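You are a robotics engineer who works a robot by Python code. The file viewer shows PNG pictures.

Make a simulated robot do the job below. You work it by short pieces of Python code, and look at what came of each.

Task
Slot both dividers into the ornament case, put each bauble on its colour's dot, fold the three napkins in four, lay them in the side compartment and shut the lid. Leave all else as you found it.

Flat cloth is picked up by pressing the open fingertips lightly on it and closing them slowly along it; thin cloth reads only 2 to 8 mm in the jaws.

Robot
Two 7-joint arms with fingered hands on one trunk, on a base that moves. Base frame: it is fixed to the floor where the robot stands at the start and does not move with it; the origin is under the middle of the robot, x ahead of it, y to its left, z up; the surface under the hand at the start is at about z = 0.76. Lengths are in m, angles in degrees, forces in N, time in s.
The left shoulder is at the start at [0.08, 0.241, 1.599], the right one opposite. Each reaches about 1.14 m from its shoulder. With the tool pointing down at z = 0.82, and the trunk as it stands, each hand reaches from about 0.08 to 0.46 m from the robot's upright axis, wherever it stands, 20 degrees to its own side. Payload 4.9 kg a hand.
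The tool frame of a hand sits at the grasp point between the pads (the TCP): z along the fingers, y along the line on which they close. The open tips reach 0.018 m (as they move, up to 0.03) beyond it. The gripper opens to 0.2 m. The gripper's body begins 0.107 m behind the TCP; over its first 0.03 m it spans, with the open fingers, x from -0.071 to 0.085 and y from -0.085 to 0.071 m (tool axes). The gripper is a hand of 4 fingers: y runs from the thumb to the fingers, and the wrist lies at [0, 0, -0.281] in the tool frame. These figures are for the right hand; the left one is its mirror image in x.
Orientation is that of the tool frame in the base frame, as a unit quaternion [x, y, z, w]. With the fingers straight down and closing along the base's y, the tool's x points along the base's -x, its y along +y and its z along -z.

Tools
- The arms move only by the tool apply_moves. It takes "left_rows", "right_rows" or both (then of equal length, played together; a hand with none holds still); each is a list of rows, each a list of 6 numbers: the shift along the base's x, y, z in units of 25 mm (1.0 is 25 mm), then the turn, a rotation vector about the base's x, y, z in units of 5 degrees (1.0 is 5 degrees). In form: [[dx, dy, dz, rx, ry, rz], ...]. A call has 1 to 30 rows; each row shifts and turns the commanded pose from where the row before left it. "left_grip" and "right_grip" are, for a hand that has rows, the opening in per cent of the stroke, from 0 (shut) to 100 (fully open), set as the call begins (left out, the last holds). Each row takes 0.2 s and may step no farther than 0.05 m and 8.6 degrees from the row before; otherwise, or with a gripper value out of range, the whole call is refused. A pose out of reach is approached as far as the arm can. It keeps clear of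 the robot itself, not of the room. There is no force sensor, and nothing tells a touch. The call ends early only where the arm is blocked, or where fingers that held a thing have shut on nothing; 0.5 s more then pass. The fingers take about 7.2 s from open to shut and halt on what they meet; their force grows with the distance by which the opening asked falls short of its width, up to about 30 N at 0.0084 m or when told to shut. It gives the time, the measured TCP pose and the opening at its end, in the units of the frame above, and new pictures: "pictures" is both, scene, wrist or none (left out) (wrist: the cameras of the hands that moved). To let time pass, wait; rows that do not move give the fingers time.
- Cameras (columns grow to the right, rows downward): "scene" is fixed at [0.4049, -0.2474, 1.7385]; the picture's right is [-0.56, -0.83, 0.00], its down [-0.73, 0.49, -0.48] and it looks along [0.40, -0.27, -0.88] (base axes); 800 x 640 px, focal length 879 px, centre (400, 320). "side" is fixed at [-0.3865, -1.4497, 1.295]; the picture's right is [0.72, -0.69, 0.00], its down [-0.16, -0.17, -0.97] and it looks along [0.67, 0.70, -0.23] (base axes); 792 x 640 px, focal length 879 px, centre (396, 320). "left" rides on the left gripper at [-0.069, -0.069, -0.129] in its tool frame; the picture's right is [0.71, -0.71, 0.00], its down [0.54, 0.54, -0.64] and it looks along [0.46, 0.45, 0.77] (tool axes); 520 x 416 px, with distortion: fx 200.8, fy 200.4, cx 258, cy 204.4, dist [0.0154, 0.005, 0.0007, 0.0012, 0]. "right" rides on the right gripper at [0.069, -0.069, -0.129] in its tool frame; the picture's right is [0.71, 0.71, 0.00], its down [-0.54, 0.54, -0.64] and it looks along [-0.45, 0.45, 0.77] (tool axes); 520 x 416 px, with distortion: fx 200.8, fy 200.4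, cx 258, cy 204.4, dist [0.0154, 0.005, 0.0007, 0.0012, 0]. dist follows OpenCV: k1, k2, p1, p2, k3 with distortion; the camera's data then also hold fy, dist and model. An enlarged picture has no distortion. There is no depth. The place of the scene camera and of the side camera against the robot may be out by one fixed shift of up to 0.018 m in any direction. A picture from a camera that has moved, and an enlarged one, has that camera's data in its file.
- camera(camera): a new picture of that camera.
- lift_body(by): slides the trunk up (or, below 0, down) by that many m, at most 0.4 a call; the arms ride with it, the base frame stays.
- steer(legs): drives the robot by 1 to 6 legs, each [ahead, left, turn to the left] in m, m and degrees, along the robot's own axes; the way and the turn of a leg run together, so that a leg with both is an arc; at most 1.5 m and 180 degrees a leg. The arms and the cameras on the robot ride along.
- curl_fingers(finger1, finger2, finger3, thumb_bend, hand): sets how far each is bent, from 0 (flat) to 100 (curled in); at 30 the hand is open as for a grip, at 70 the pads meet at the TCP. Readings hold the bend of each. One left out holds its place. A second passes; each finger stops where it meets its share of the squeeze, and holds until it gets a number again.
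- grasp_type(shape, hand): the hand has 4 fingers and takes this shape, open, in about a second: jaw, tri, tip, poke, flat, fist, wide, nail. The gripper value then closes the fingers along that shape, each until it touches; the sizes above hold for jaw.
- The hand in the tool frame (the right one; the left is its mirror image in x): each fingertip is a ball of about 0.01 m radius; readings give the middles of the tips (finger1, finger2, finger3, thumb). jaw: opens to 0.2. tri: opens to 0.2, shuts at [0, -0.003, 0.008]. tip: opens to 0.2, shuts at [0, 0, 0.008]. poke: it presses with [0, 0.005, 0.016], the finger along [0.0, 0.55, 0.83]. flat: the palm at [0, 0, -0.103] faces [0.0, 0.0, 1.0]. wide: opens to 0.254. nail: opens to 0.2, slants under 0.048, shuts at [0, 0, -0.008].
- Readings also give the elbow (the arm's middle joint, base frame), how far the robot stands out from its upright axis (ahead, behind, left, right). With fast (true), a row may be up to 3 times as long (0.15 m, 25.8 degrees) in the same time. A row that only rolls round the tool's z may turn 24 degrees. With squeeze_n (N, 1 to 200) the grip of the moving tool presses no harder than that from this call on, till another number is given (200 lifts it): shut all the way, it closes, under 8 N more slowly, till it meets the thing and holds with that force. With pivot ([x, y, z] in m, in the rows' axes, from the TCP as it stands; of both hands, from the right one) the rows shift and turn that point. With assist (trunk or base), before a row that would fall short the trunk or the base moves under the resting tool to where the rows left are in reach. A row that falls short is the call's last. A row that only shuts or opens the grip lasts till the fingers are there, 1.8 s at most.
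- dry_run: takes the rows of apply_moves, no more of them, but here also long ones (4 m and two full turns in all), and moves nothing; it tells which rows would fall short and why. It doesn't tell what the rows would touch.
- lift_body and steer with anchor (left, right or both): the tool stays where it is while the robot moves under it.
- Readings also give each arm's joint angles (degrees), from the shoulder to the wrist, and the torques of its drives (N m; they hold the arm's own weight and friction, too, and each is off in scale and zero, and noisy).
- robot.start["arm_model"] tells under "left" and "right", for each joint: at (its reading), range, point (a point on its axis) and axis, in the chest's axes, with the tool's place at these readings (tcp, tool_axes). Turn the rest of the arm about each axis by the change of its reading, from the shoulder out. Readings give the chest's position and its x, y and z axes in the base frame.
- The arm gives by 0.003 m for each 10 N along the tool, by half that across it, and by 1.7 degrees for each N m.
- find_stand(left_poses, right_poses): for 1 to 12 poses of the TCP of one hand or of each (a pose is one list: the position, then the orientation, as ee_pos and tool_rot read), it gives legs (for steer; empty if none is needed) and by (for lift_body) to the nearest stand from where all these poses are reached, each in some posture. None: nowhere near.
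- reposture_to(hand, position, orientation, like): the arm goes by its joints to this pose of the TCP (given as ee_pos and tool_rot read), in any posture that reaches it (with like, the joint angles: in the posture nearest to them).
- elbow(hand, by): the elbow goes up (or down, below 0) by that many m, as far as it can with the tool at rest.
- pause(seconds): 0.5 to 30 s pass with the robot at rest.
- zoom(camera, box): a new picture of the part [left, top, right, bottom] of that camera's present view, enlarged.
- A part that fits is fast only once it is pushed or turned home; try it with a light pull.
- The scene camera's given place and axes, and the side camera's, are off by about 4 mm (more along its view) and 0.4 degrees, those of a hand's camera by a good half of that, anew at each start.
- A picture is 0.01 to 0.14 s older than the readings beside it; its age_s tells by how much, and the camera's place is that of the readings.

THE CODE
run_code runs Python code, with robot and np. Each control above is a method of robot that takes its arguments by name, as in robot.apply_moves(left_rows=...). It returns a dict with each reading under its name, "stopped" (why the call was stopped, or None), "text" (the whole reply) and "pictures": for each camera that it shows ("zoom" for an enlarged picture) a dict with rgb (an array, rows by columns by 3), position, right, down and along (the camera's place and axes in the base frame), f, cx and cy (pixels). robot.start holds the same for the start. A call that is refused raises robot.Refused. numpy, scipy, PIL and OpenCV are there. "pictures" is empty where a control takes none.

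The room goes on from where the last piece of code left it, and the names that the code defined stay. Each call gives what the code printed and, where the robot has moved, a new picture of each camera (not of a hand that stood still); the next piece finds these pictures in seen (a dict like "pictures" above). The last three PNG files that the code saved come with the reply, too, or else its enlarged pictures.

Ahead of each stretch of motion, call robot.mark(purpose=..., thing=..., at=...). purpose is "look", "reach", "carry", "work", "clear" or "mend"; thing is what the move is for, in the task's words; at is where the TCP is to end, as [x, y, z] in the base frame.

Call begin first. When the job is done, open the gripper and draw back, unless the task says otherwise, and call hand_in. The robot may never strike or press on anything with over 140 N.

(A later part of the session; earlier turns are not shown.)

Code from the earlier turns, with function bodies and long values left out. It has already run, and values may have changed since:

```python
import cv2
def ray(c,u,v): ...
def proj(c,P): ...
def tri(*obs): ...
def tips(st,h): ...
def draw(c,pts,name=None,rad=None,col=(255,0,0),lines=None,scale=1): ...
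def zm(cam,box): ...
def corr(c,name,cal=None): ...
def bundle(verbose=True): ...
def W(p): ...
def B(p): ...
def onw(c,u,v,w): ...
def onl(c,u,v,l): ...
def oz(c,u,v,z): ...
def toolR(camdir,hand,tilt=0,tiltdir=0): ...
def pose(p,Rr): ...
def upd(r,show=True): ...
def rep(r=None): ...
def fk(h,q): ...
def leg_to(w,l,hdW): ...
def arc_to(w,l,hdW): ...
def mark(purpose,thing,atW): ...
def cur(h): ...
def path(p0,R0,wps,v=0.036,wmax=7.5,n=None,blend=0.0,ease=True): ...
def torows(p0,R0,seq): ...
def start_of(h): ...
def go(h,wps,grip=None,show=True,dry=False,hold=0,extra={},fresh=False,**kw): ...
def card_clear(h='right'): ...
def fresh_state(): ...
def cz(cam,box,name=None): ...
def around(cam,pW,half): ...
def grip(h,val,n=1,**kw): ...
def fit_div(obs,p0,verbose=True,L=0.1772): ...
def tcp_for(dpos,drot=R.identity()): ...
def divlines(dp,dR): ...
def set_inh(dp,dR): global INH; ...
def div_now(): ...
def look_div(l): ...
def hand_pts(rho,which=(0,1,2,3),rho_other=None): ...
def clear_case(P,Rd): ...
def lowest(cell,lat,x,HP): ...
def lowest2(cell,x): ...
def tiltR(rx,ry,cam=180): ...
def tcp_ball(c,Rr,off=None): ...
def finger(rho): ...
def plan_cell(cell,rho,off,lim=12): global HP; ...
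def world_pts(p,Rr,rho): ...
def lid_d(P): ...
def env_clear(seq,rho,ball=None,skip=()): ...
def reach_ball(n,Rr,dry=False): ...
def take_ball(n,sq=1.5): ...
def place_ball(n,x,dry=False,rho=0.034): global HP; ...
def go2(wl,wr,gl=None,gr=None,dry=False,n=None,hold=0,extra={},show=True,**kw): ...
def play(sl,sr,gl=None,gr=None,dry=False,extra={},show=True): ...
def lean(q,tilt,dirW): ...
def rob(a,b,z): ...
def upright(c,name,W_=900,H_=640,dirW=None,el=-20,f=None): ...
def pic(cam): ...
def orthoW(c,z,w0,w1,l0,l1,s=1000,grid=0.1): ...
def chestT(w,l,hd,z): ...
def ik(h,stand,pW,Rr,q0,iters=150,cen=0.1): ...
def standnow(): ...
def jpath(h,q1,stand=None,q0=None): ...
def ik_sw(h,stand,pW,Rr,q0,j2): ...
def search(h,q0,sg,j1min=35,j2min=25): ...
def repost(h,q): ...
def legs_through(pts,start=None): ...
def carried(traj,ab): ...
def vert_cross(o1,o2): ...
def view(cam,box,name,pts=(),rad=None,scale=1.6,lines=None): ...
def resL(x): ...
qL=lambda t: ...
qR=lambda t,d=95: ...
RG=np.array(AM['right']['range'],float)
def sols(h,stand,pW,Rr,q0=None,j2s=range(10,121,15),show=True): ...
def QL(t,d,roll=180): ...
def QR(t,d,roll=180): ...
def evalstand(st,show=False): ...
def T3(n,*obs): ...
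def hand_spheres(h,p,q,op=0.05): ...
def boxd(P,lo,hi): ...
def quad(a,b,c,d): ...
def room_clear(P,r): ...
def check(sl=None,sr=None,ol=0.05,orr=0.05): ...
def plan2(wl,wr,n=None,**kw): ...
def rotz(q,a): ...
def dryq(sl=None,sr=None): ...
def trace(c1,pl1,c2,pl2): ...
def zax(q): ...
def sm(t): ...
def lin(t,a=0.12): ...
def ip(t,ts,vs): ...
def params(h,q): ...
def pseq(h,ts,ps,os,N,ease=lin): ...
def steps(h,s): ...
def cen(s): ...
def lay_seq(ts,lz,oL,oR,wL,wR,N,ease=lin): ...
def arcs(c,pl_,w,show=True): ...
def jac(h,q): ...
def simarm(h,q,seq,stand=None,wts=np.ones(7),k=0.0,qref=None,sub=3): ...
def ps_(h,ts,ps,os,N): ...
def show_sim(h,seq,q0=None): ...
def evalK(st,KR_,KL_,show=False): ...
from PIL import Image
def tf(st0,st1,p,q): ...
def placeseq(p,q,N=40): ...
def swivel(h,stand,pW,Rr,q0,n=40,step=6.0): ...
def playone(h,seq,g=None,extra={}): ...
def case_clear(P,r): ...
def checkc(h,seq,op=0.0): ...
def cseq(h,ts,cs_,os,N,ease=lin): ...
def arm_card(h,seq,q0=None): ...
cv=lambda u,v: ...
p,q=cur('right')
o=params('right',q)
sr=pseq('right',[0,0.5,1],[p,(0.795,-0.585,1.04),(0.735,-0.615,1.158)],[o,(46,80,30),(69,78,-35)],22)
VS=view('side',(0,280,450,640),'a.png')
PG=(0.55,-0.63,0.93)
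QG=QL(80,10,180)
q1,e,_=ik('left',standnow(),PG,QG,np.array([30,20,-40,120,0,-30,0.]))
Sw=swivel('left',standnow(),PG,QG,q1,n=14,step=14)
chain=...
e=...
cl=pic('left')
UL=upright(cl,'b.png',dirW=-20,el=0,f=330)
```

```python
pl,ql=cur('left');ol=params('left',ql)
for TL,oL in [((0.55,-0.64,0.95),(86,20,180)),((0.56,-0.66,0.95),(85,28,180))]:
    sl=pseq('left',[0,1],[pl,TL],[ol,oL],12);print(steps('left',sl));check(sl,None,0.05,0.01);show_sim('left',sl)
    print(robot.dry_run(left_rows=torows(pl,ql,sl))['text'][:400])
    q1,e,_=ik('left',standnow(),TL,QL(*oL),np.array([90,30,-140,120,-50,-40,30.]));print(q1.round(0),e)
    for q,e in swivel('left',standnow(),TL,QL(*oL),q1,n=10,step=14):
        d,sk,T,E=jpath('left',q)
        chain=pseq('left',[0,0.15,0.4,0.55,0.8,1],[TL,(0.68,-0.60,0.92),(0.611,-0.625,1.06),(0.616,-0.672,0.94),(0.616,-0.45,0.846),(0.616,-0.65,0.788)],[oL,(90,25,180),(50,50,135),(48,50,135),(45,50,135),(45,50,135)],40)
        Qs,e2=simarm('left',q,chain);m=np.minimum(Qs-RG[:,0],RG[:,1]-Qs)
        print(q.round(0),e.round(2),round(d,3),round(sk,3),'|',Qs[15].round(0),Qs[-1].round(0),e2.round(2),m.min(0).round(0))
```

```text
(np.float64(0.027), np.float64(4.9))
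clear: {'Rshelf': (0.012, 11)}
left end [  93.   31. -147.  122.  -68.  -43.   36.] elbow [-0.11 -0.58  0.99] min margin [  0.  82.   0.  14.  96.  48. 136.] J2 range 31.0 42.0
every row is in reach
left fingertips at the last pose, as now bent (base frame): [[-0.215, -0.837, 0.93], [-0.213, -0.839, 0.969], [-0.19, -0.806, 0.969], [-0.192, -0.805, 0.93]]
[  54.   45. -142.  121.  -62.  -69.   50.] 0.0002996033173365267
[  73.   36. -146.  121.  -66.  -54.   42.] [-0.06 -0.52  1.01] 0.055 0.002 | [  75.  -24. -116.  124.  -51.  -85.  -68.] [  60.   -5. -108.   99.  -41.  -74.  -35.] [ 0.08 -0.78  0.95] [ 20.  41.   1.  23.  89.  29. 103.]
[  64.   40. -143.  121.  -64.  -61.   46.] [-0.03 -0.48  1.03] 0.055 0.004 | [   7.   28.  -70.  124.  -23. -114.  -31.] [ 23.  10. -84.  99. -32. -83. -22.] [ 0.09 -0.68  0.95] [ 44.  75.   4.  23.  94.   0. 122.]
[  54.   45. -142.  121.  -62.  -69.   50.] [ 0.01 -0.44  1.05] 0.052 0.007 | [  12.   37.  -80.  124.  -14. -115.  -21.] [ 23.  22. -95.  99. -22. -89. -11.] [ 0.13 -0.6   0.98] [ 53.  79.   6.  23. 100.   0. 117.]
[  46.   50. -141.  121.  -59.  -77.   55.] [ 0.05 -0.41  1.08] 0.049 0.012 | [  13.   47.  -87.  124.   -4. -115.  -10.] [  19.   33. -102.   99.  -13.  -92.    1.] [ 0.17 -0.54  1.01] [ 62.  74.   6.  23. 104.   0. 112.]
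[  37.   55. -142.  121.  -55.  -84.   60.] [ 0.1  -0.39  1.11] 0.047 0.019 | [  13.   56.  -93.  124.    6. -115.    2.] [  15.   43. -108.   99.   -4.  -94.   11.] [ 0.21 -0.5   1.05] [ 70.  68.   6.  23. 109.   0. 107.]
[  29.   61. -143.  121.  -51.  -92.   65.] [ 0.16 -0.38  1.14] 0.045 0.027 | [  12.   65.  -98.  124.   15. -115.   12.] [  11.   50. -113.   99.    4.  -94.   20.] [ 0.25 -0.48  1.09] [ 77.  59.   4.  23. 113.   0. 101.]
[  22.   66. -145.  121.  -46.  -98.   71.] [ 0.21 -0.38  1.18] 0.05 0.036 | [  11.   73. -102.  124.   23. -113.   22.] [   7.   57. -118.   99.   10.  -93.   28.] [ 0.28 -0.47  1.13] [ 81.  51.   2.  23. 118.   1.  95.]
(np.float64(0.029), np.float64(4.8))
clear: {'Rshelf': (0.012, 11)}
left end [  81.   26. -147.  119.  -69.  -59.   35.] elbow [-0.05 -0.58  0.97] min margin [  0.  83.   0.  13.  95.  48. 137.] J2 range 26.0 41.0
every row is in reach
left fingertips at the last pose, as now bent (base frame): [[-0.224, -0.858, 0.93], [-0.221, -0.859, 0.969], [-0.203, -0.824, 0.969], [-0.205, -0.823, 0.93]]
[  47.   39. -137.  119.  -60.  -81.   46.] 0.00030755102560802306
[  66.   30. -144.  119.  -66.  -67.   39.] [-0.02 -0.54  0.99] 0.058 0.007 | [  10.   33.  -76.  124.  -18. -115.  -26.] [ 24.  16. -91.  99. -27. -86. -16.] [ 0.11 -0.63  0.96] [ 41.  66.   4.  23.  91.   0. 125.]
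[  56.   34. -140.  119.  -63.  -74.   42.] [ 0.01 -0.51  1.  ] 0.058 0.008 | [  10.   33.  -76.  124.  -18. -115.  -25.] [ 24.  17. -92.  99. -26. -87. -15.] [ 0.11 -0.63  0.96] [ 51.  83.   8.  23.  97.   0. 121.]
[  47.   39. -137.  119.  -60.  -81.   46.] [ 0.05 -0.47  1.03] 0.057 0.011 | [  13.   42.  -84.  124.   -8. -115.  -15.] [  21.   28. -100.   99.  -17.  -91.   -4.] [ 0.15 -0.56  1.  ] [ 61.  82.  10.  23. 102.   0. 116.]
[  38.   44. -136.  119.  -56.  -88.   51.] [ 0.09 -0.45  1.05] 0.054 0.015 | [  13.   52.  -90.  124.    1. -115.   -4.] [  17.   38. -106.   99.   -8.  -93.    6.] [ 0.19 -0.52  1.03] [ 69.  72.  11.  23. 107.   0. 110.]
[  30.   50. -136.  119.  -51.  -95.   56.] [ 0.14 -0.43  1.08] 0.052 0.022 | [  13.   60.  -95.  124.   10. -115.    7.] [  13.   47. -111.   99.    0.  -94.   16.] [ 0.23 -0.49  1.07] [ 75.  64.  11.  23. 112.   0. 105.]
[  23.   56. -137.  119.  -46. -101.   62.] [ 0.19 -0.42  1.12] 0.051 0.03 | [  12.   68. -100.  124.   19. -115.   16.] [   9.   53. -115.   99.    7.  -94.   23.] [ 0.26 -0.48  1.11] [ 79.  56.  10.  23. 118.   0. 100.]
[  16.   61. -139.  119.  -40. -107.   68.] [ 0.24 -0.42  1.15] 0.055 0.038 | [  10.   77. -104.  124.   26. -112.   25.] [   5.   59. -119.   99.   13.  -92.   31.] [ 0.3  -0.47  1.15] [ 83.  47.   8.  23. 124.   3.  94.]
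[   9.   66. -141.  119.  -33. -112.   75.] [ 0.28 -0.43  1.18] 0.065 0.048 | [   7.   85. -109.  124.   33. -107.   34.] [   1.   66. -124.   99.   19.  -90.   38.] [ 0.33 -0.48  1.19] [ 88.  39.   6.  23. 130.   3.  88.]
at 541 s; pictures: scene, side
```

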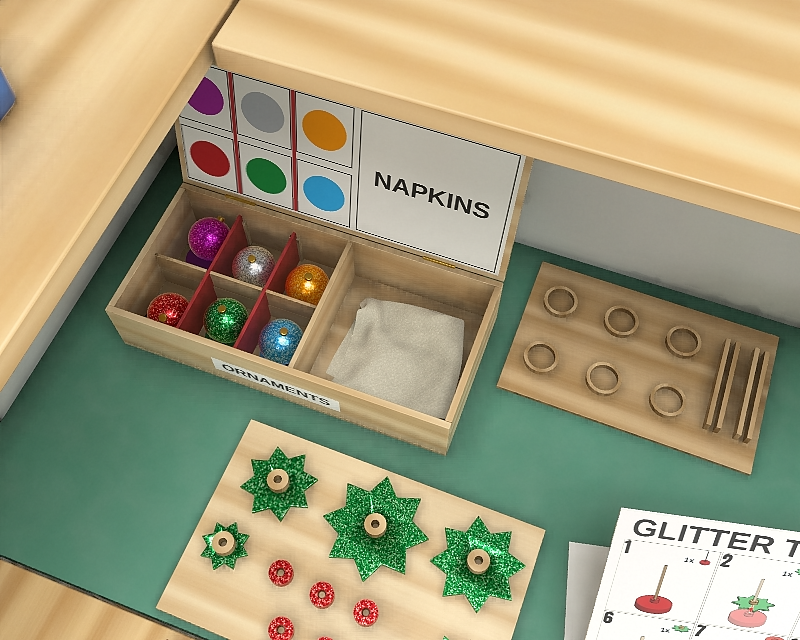

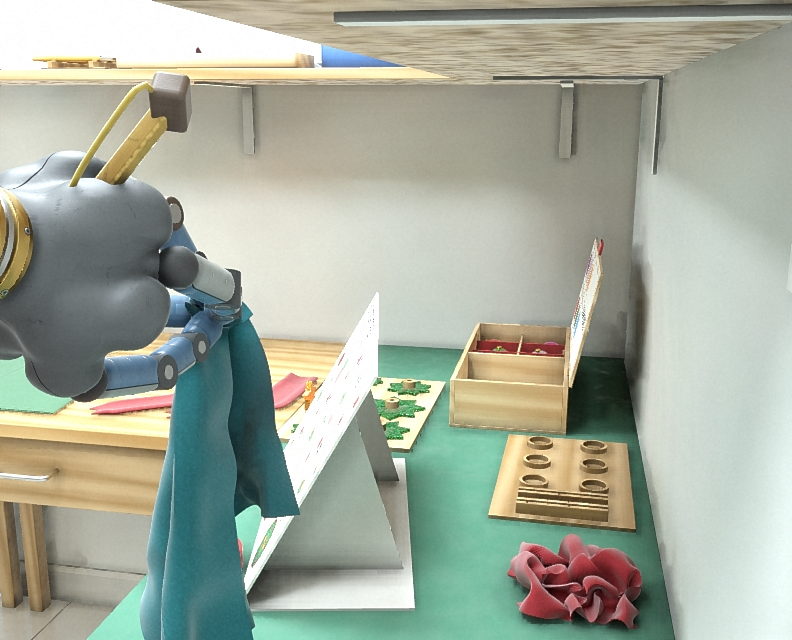

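```python
TL=(0.55,-0.64,0.95);QG=QL(86,20,180)
q1,e,_=ik('left',standnow(),TL,QG,np.array([62,41,-143,121,-64,-62,46.]),cen=0.0);print(q1.round(0),e)
mark('reach','blue napkin',(0.68,-0.60,0.93))
repost('left',q1);rep()
cl=pic('left');UL=upright(cl,'a.png',dirW=12,el=15,f=520,H_=800)
VS=view('side',(0,280,450,640),'b.png')
```

```text
[  62.   41. -143.  121.  -64.  -62.   47.] 1.0506388100409775e-13
t 544.2 base W [ 0.134 -0.963] hd 43.9 chest z 1.3921
left tcp [ 0.5452 -0.6395  0.9485] grip 0.0352 elbow [-0.031 -0.47   1.034] q [62.8, 41.2, -143.8, 121.4, -64.4, -62.7, 47.3]
right tcp [ 0.7358 -0.6164  1.1581] grip 0.0043 elbow [ 0.441 -1.023  0.955] q [6.7, 7.8, 4.6, 135.4, 41.6, -84.2, 144.1]
t 544.2 base W [ 0.134 -0.963] hd 43.9 chest z 1.3921
left tcp [ 0.5452 -0.6395  0.9485] grip 0.0352 elbow [-0.031 -0.47   1.034] q [62.8, 41.2, -143.8, 121.4, -64.4, -62.7, 47.3]
right tcp [ 0.7358 -0.6164  1.1581] grip 0.0043 elbow [ 0.441 -1.023  0.955] q [6.7, 7.8, 4.6, 135.4, 41.6, -84.2, 144.1]
at 544 s; pictures: scene, left, side, a.png, b.png
```

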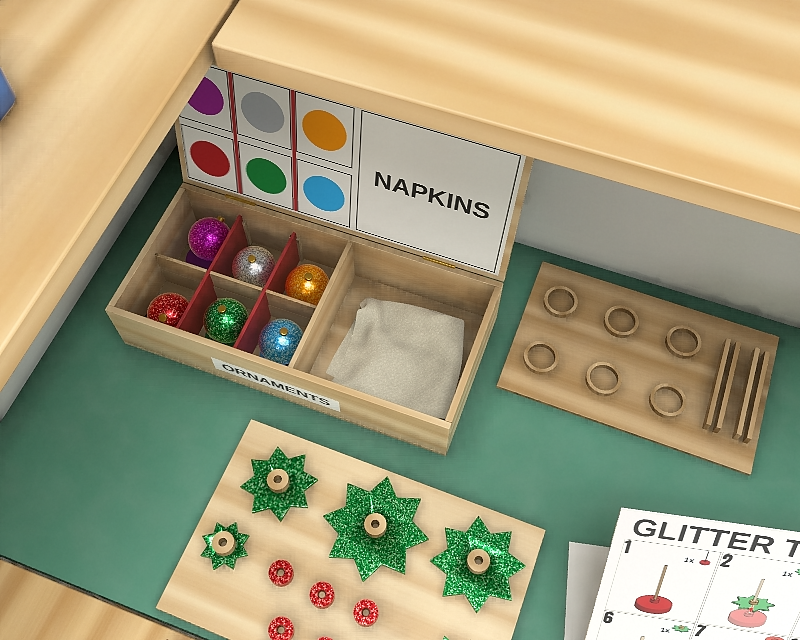

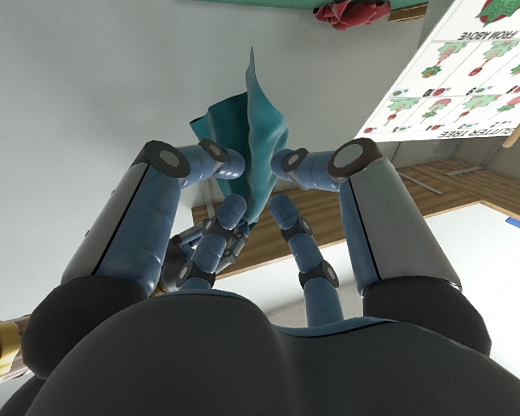

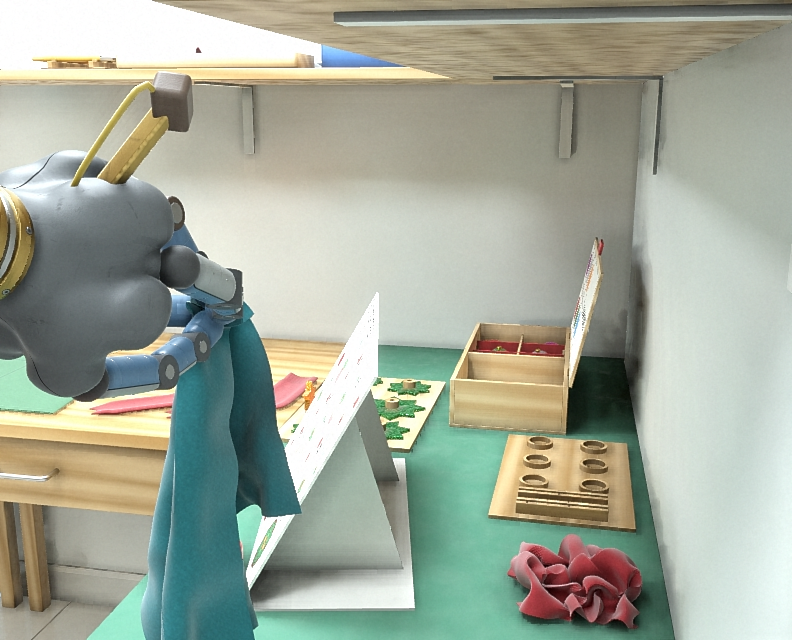

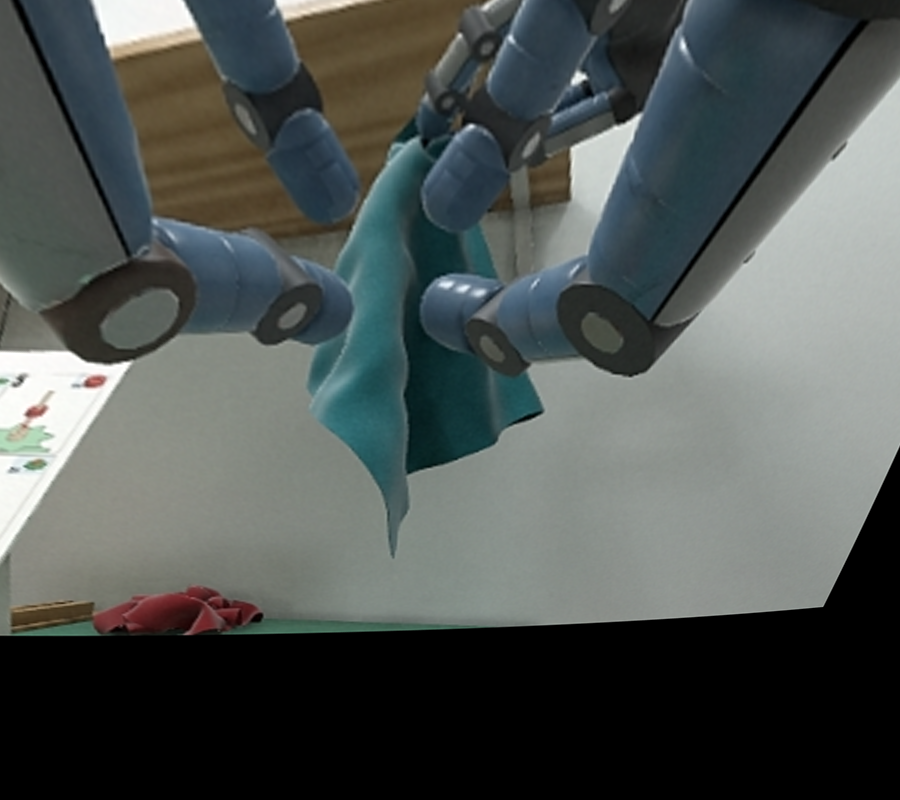

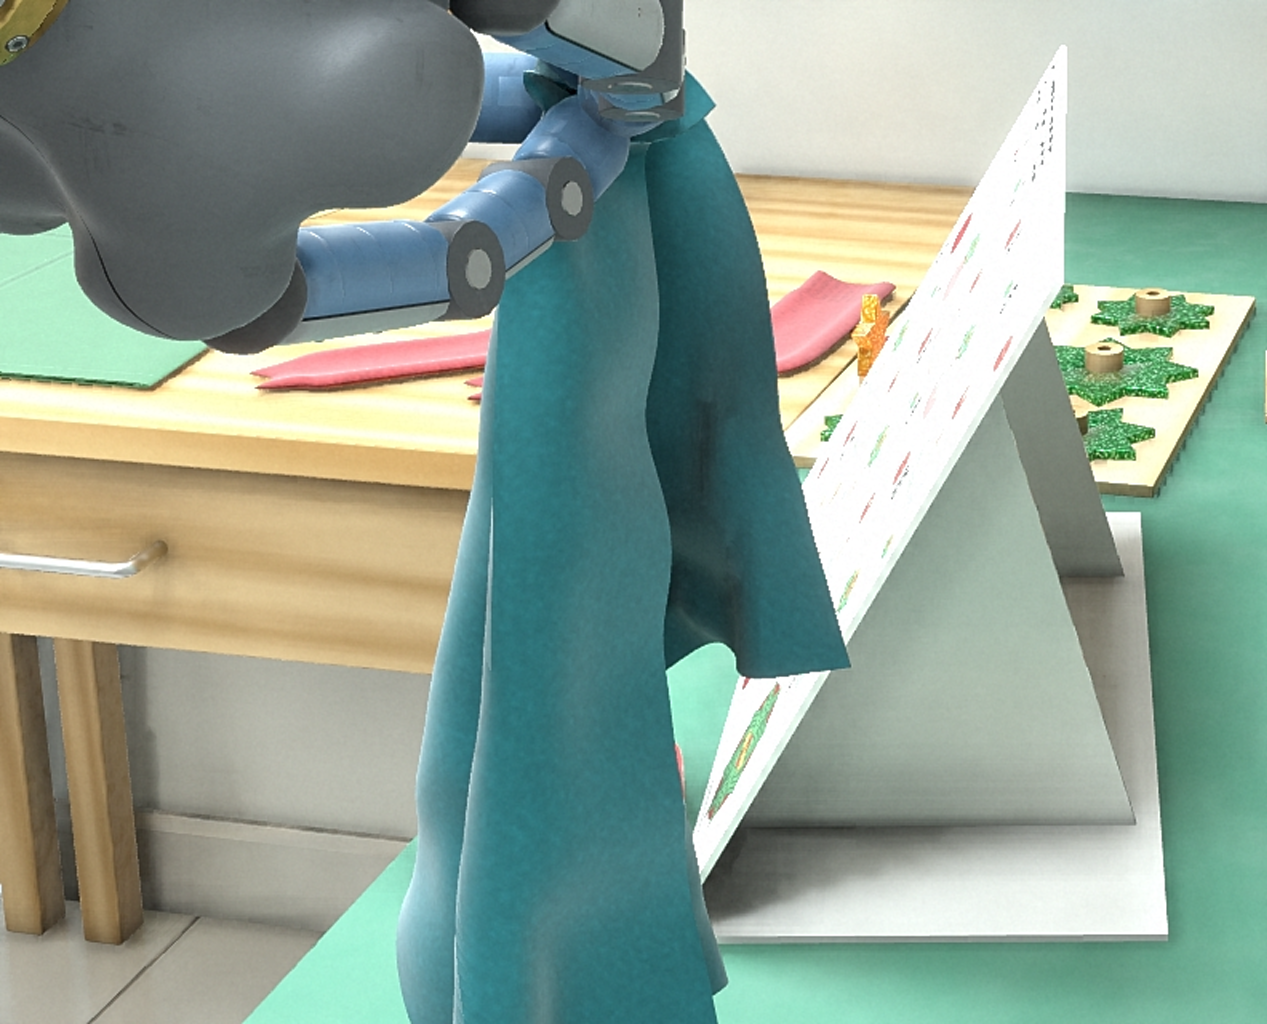

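```python
VL=view('left',(170,35,330,235),'a.png',scale=2)
im=VL['rgb'][::-1,::-1].astype(float);im=255*(im/255)**0.6;Image.fromarray(im.astype(np.uint8)).save('a.png');print(im.shape)
VR=view('right',(215,150,345,290),'b.png',scale=1.6)
cam=VS
for u,v in [(393,558),(310,403),(543,412),(498,432),(408,472)]:
    p,d=ray(UL,u,v);p=W(p);d=W(d)
    print((u,v),[ (w,(p+d*(w-p[0])/d[0]).round(3)[1:].tolist(),proj(VS,B(p+d*(w-p[0])/d[0])[None])[0].round().tolist()) for w in (0.68,0.72,0.76,0.80)])
```

```text
(834, 1040, 3)
(393, 558) [(0.68, [-0.6, 0.854], [445.0, 1154.0]), (0.72, [-0.587, 0.852], [601.0, 1147.0]), (0.76, [-0.574, 0.851], [755.0, 1141.0]), (0.8, [-0.561, 0.849], [907.0, 1135.0])]
(310, 403) [(0.68, [-0.549, 0.937], [510.0, 785.0]), (0.72, [-0.528, 0.949], [667.0, 729.0]), (0.76, [-0.507, 0.96], [821.0, 673.0]), (0.8, [-0.486, 0.971], [970.0, 620.0])]
(543, 412) [(0.68, [-0.678, 0.925], [278.0, 1094.0]), (0.72, [-0.677, 0.935], [434.0, 1076.0]), (0.76, [-0.676, 0.945], [595.0, 1058.0]), (0.8, [-0.675, 0.954], [761.0, 1039.0])]
(498, 432) [(0.68, [-0.655, 0.916], [330.0, 1071.0]), (0.72, [-0.65, 0.924], [487.0, 1050.0]), (0.76, [-0.646, 0.932], [647.0, 1029.0]), (0.8, [-0.641, 0.94], [810.0, 1008.0])]
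(408, 472) [(0.68, [-0.607, 0.897], [424.0, 1029.0]), (0.72, [-0.595, 0.902], [581.0, 1004.0]), (0.76, [-0.583, 0.907], [738.0, 979.0]), (0.8, [-0.571, 0.912], [893.0, 954.0])]
at 544 s; pictures: a.png, b.png
```

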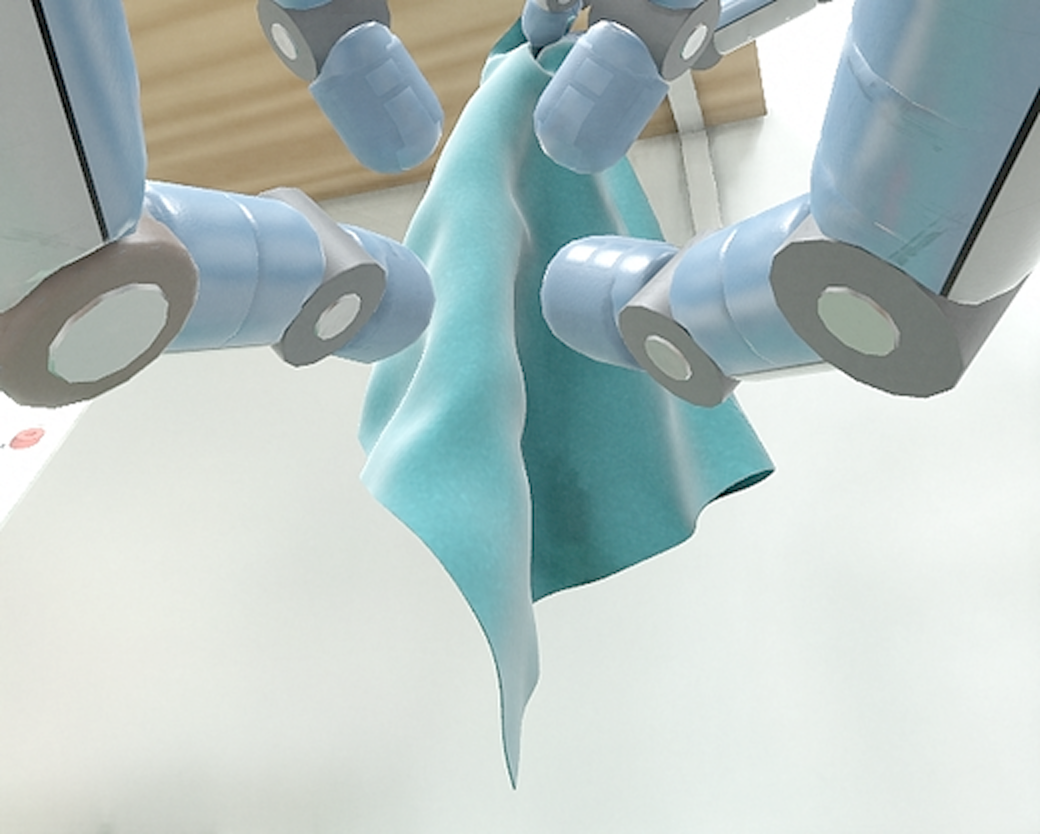

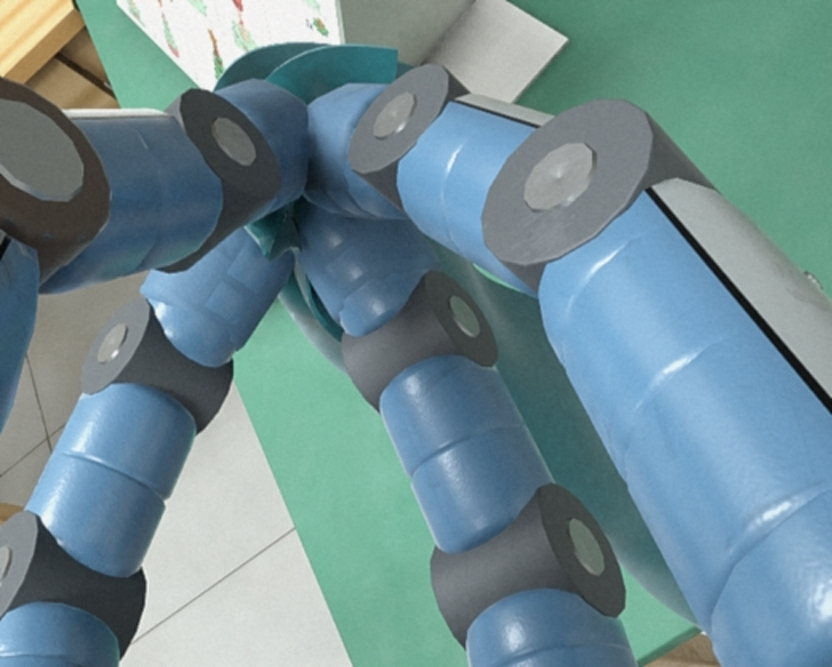

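```python
fl=lambda u,v:(VL,1039-u,833-v)
for pt in [(360,477),(359,440),(366,452)]: T3(str(pt),(VS,850,667),fl(*pt))
for pt in [(360,477),(359,440)]: T3('loop '+str(pt),(VS,740,676),fl(*pt))
T3('r',(VS,727,988),fl(690,540));T3('r2',(VS,727,988),fl(775,470));T3('r3',(VS,727,988),fl(535,600))
print(cen(cur('right')))
V2_=view('side',(130,470,330,640),'a.png');im=255*(V2_['rgb']/255.)**0.65;Image.fromarray(im.astype(np.uint8)).save('a.png')
V2_=view('side',(160,280,300,400),'b.png');im=255*(V2_['rgb']/255.)**0.65;Image.fromarray(im.astype(np.uint8)).save('b.png')
```

```text
(360, 477) [ 0.7676 -0.5013  0.9589] [1.1 1.1] d from L 0.262 R 0.232
(359, 440) [ 0.766  -0.5037  0.9673] [6.1 6.1] d from L 0.26 R 0.224
(366, 452) [ 0.7676 -0.5053  0.9652] [3.1 3.1] d from L 0.26 R 0.225
loop (360, 477) [ 0.7392 -0.5141  0.9551] [5.2 5.2] d from L 0.231 R 0.227
loop (359, 440) [ 0.738  -0.5162  0.9629] [1.5 1.5] d from L 0.229 R 0.219
r [ 0.7777 -0.6368  0.9325] [6.5 6.5] d from L 0.233 R 0.23
r2 [ 0.7916 -0.6727  0.958 ] [5.6 5.6] d from L 0.249 R 0.215
r3 [ 0.7572 -0.5843  0.9054] [0.8 0.8] d from L 0.223 R 0.256
[ 0.7373 -0.6091  1.1552]
at 544 s; pictures: a.png, b.png
```

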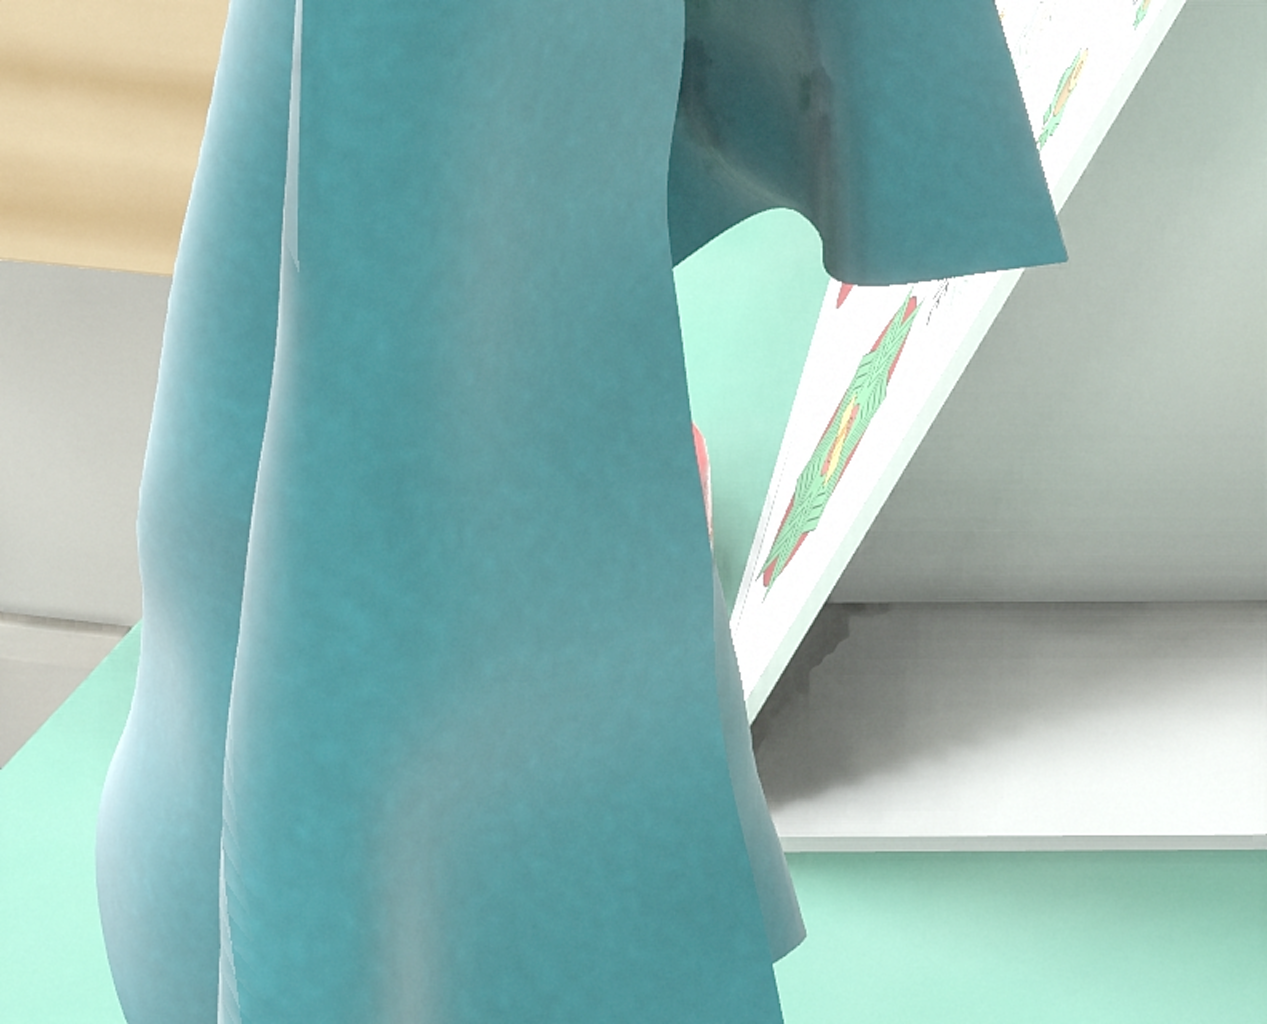

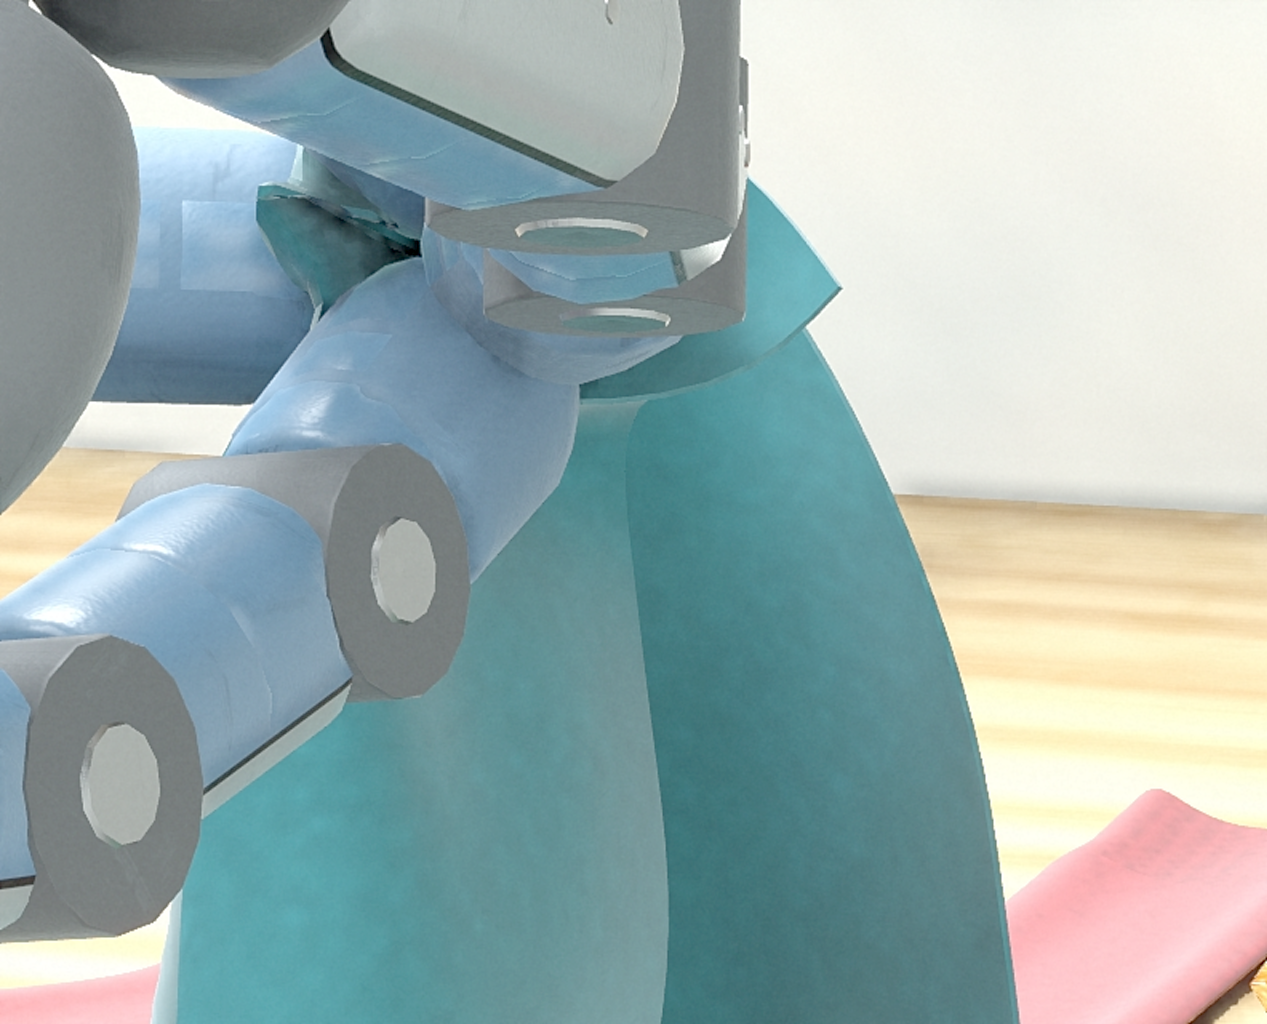

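```python
p,q=start_of('right');o=params('right',q);o=(o[0],o[1],o[2]-360)
sr=pseq('right',[0,1],[p,(0.745,-0.595,1.17)],[o,(69,78,125)],14)
print(steps('right',sr));check(None,sr,0.035,0.01);show_sim('right',sr)
sr=pseq('right',[0,1],[p,(0.745,-0.595,1.17)],[o,(69,78,125)],20)
mark('carry','blue napkin',(0.745,-0.595,1.17))
r=playone('right',sr+[sr[-1]]*4)
def gam(V,name,flip=False,g=0.65):
    im=255*(V['rgb']/255.)**g;Image.fromarray((im[::-1,::-1] if flip else im).astype(np.uint8)).save(name)
VS=view('side',(0,280,450,640),'a.png');gam(VS,'a.png')
VL=view('left',(170,35,350,235),'b.png',scale=2);gam(VL,'b.png',True)
```

```text
(np.float64(0.002), np.float64(13.0))
clear: {'Rshelf': (-0.0, 1)}
right end [ 15.  11.  -6. 133.  41. -83. -13.] elbow [ 0.47 -1.02  0.96] min margin [ 92.  74. 141.  12. 122.  31.  32.] J2 range 8.0 11.0
ok t 549.9 right tcp [ 0.7441 -0.594   1.1705] err mm [-0.9  1.   0.5] grip 0.0043 elbow [ 0.467 -1.017  0.961] q [14.8, 11.1, -6.1, 133.2, 40.4, -83.0, -12.8] chest 1.3921
at 550 s; pictures: scene, right, side, a.png, b.png
```

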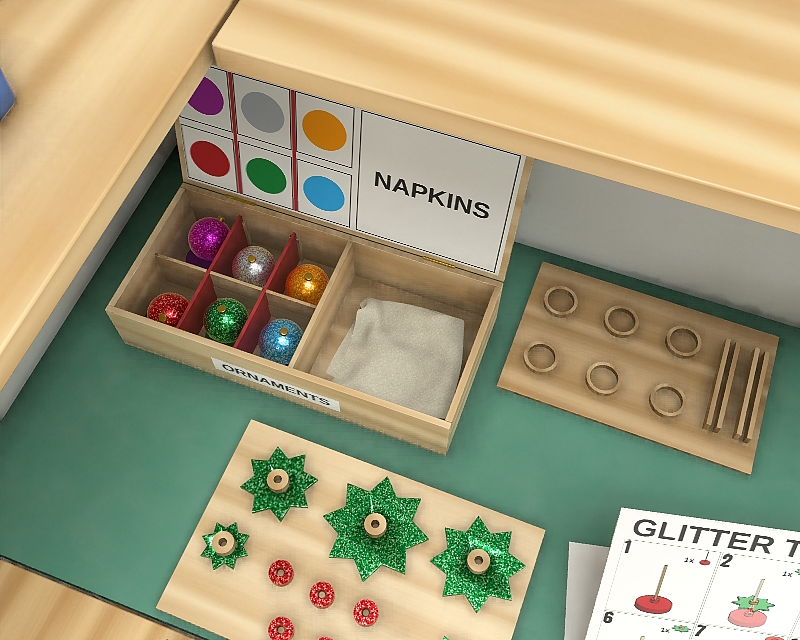

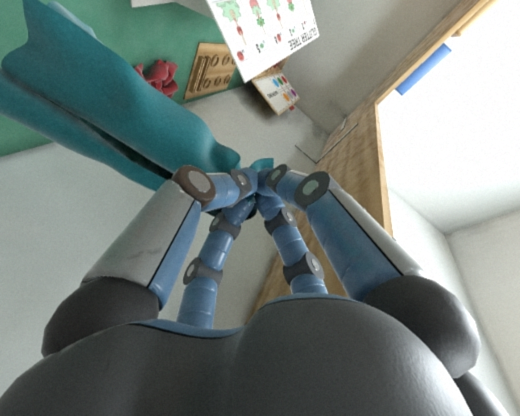

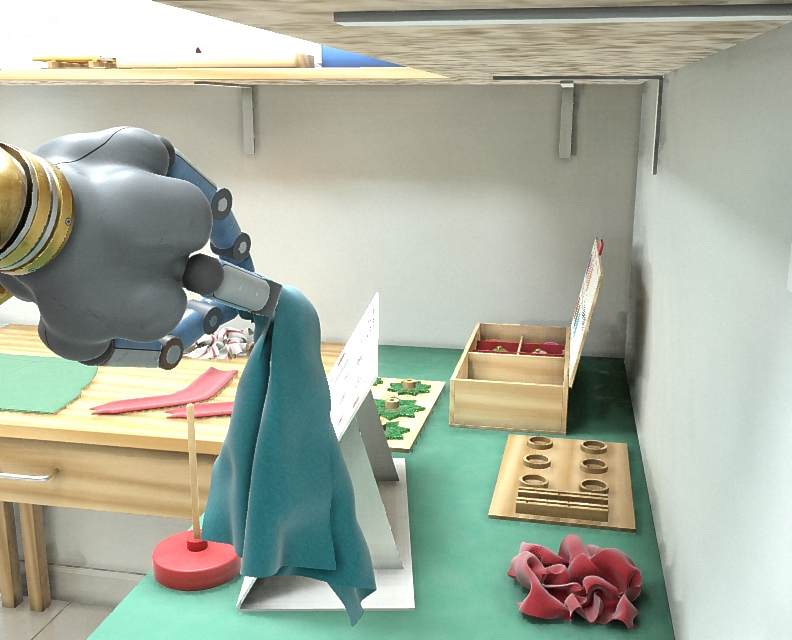

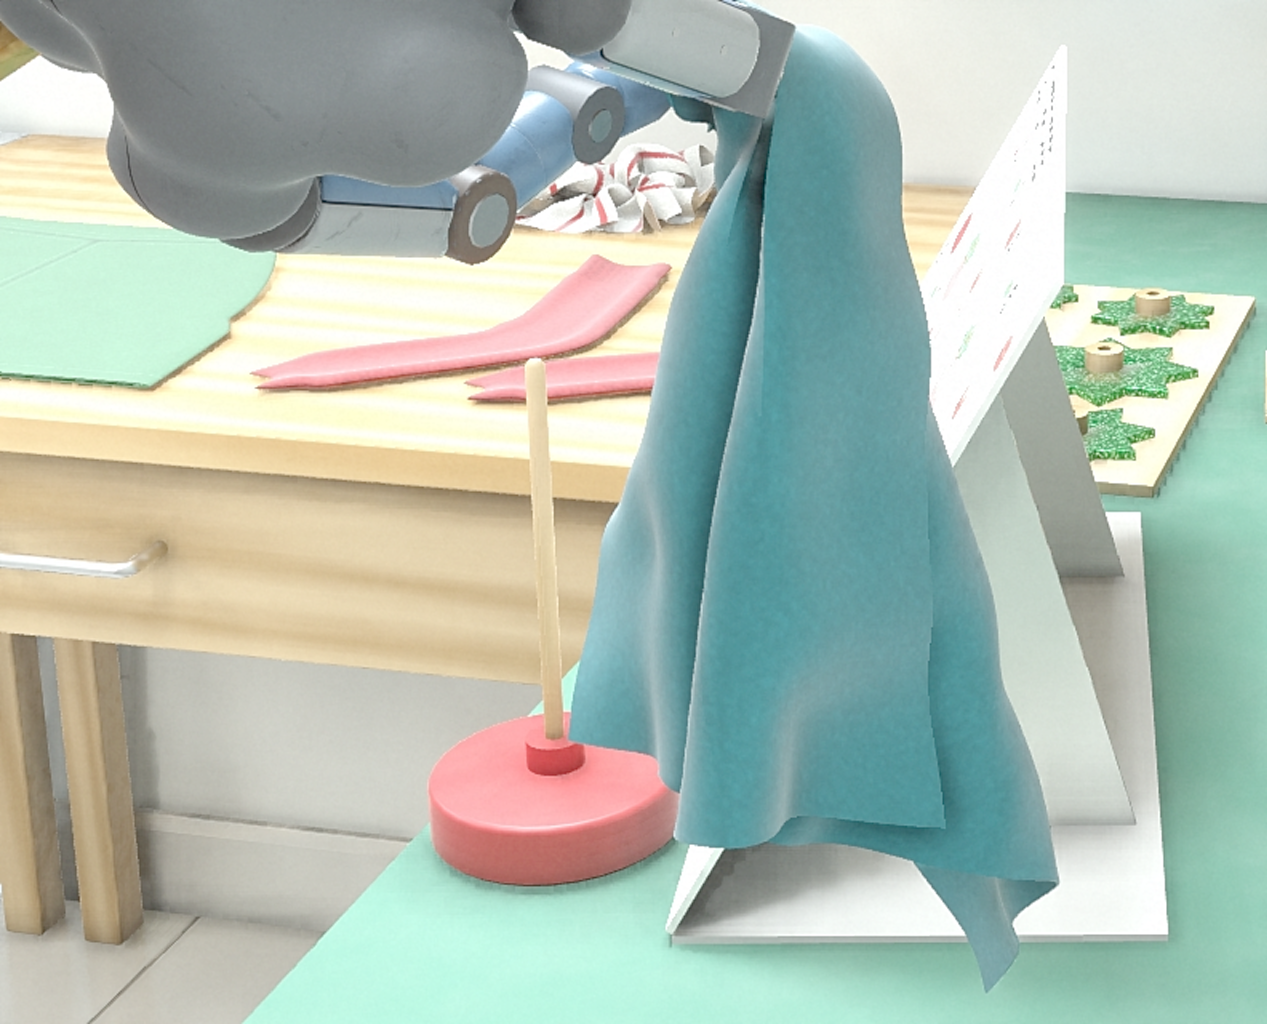

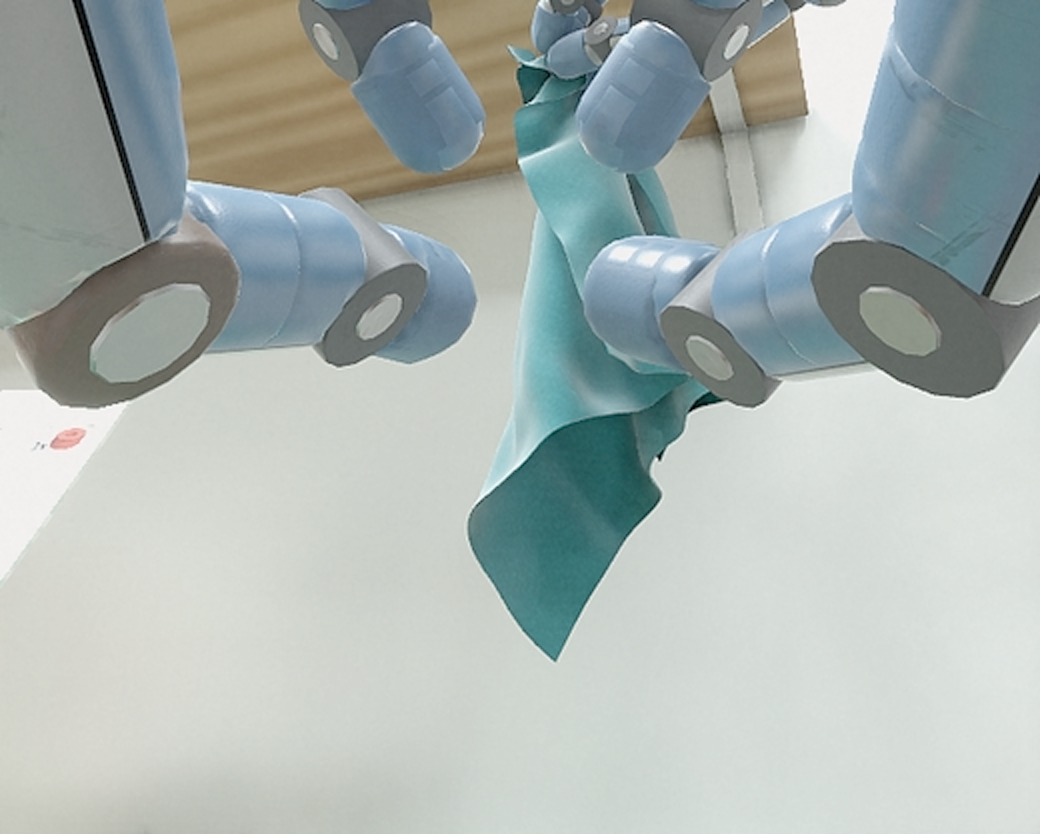

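```python
VS=view('side',(150,420,400,640),'a.png');gam(VS,'a.png')
cr=pic('right');VR=dict(cr)
im=cv2.resize(cr['rgb'][:220,:280],None,fx=4,fy=4,interpolation=cv2.INTER_CUBIC);im=(255*(im/255.)**0.65).astype(np.uint8)
VL=view('left',(200,110,290,190),'b.png',scale=2)
VS0=view('side',(0,280,450,640),'o.png')
for l in np.arange(-0.66,-0.52,0.02):
    X=onl(VS0,570,742,l);u=proj(cr,B(X)[None])[0];v=proj(VL,B(X)[None])[0];print(X.round(3),u.round(),v.round())
    cv2.circle(im,(int(u[0]*4+1.5),int(u[1]*4+1.5)),3,(255,0,0),-1);cv2.circle(VL['rgb'],(int(v[0]),int(v[1])),3,(255,0,0),-1)
gam(VS,'a.png');gam(VL,'b.png',True);Image.fromarray(im).save('c.png')
```

```text
[ 0.75  -0.66   1.015] [-36.  75.] [123. 578.]
[ 0.741 -0.64   1.004] [-9. 41.] [245. 521.]
[ 0.732 -0.62   0.993] [14. 11.] [374. 461.]
[ 0.723 -0.6    0.981] [ 34. -17.] [509. 398.]
[ 0.714 -0.58   0.97 ] [ 52. -42.] [651. 332.]
[ 0.704 -0.56   0.959] [ 68. -64.] [800. 262.]
[ 0.695 -0.54   0.948] [ 82. -85.] [957. 188.]
[ 0.686 -0.52   0.937] [  94. -105.] [1124.  111.]
at 550 s; pictures: a.png, b.png, c.png
```

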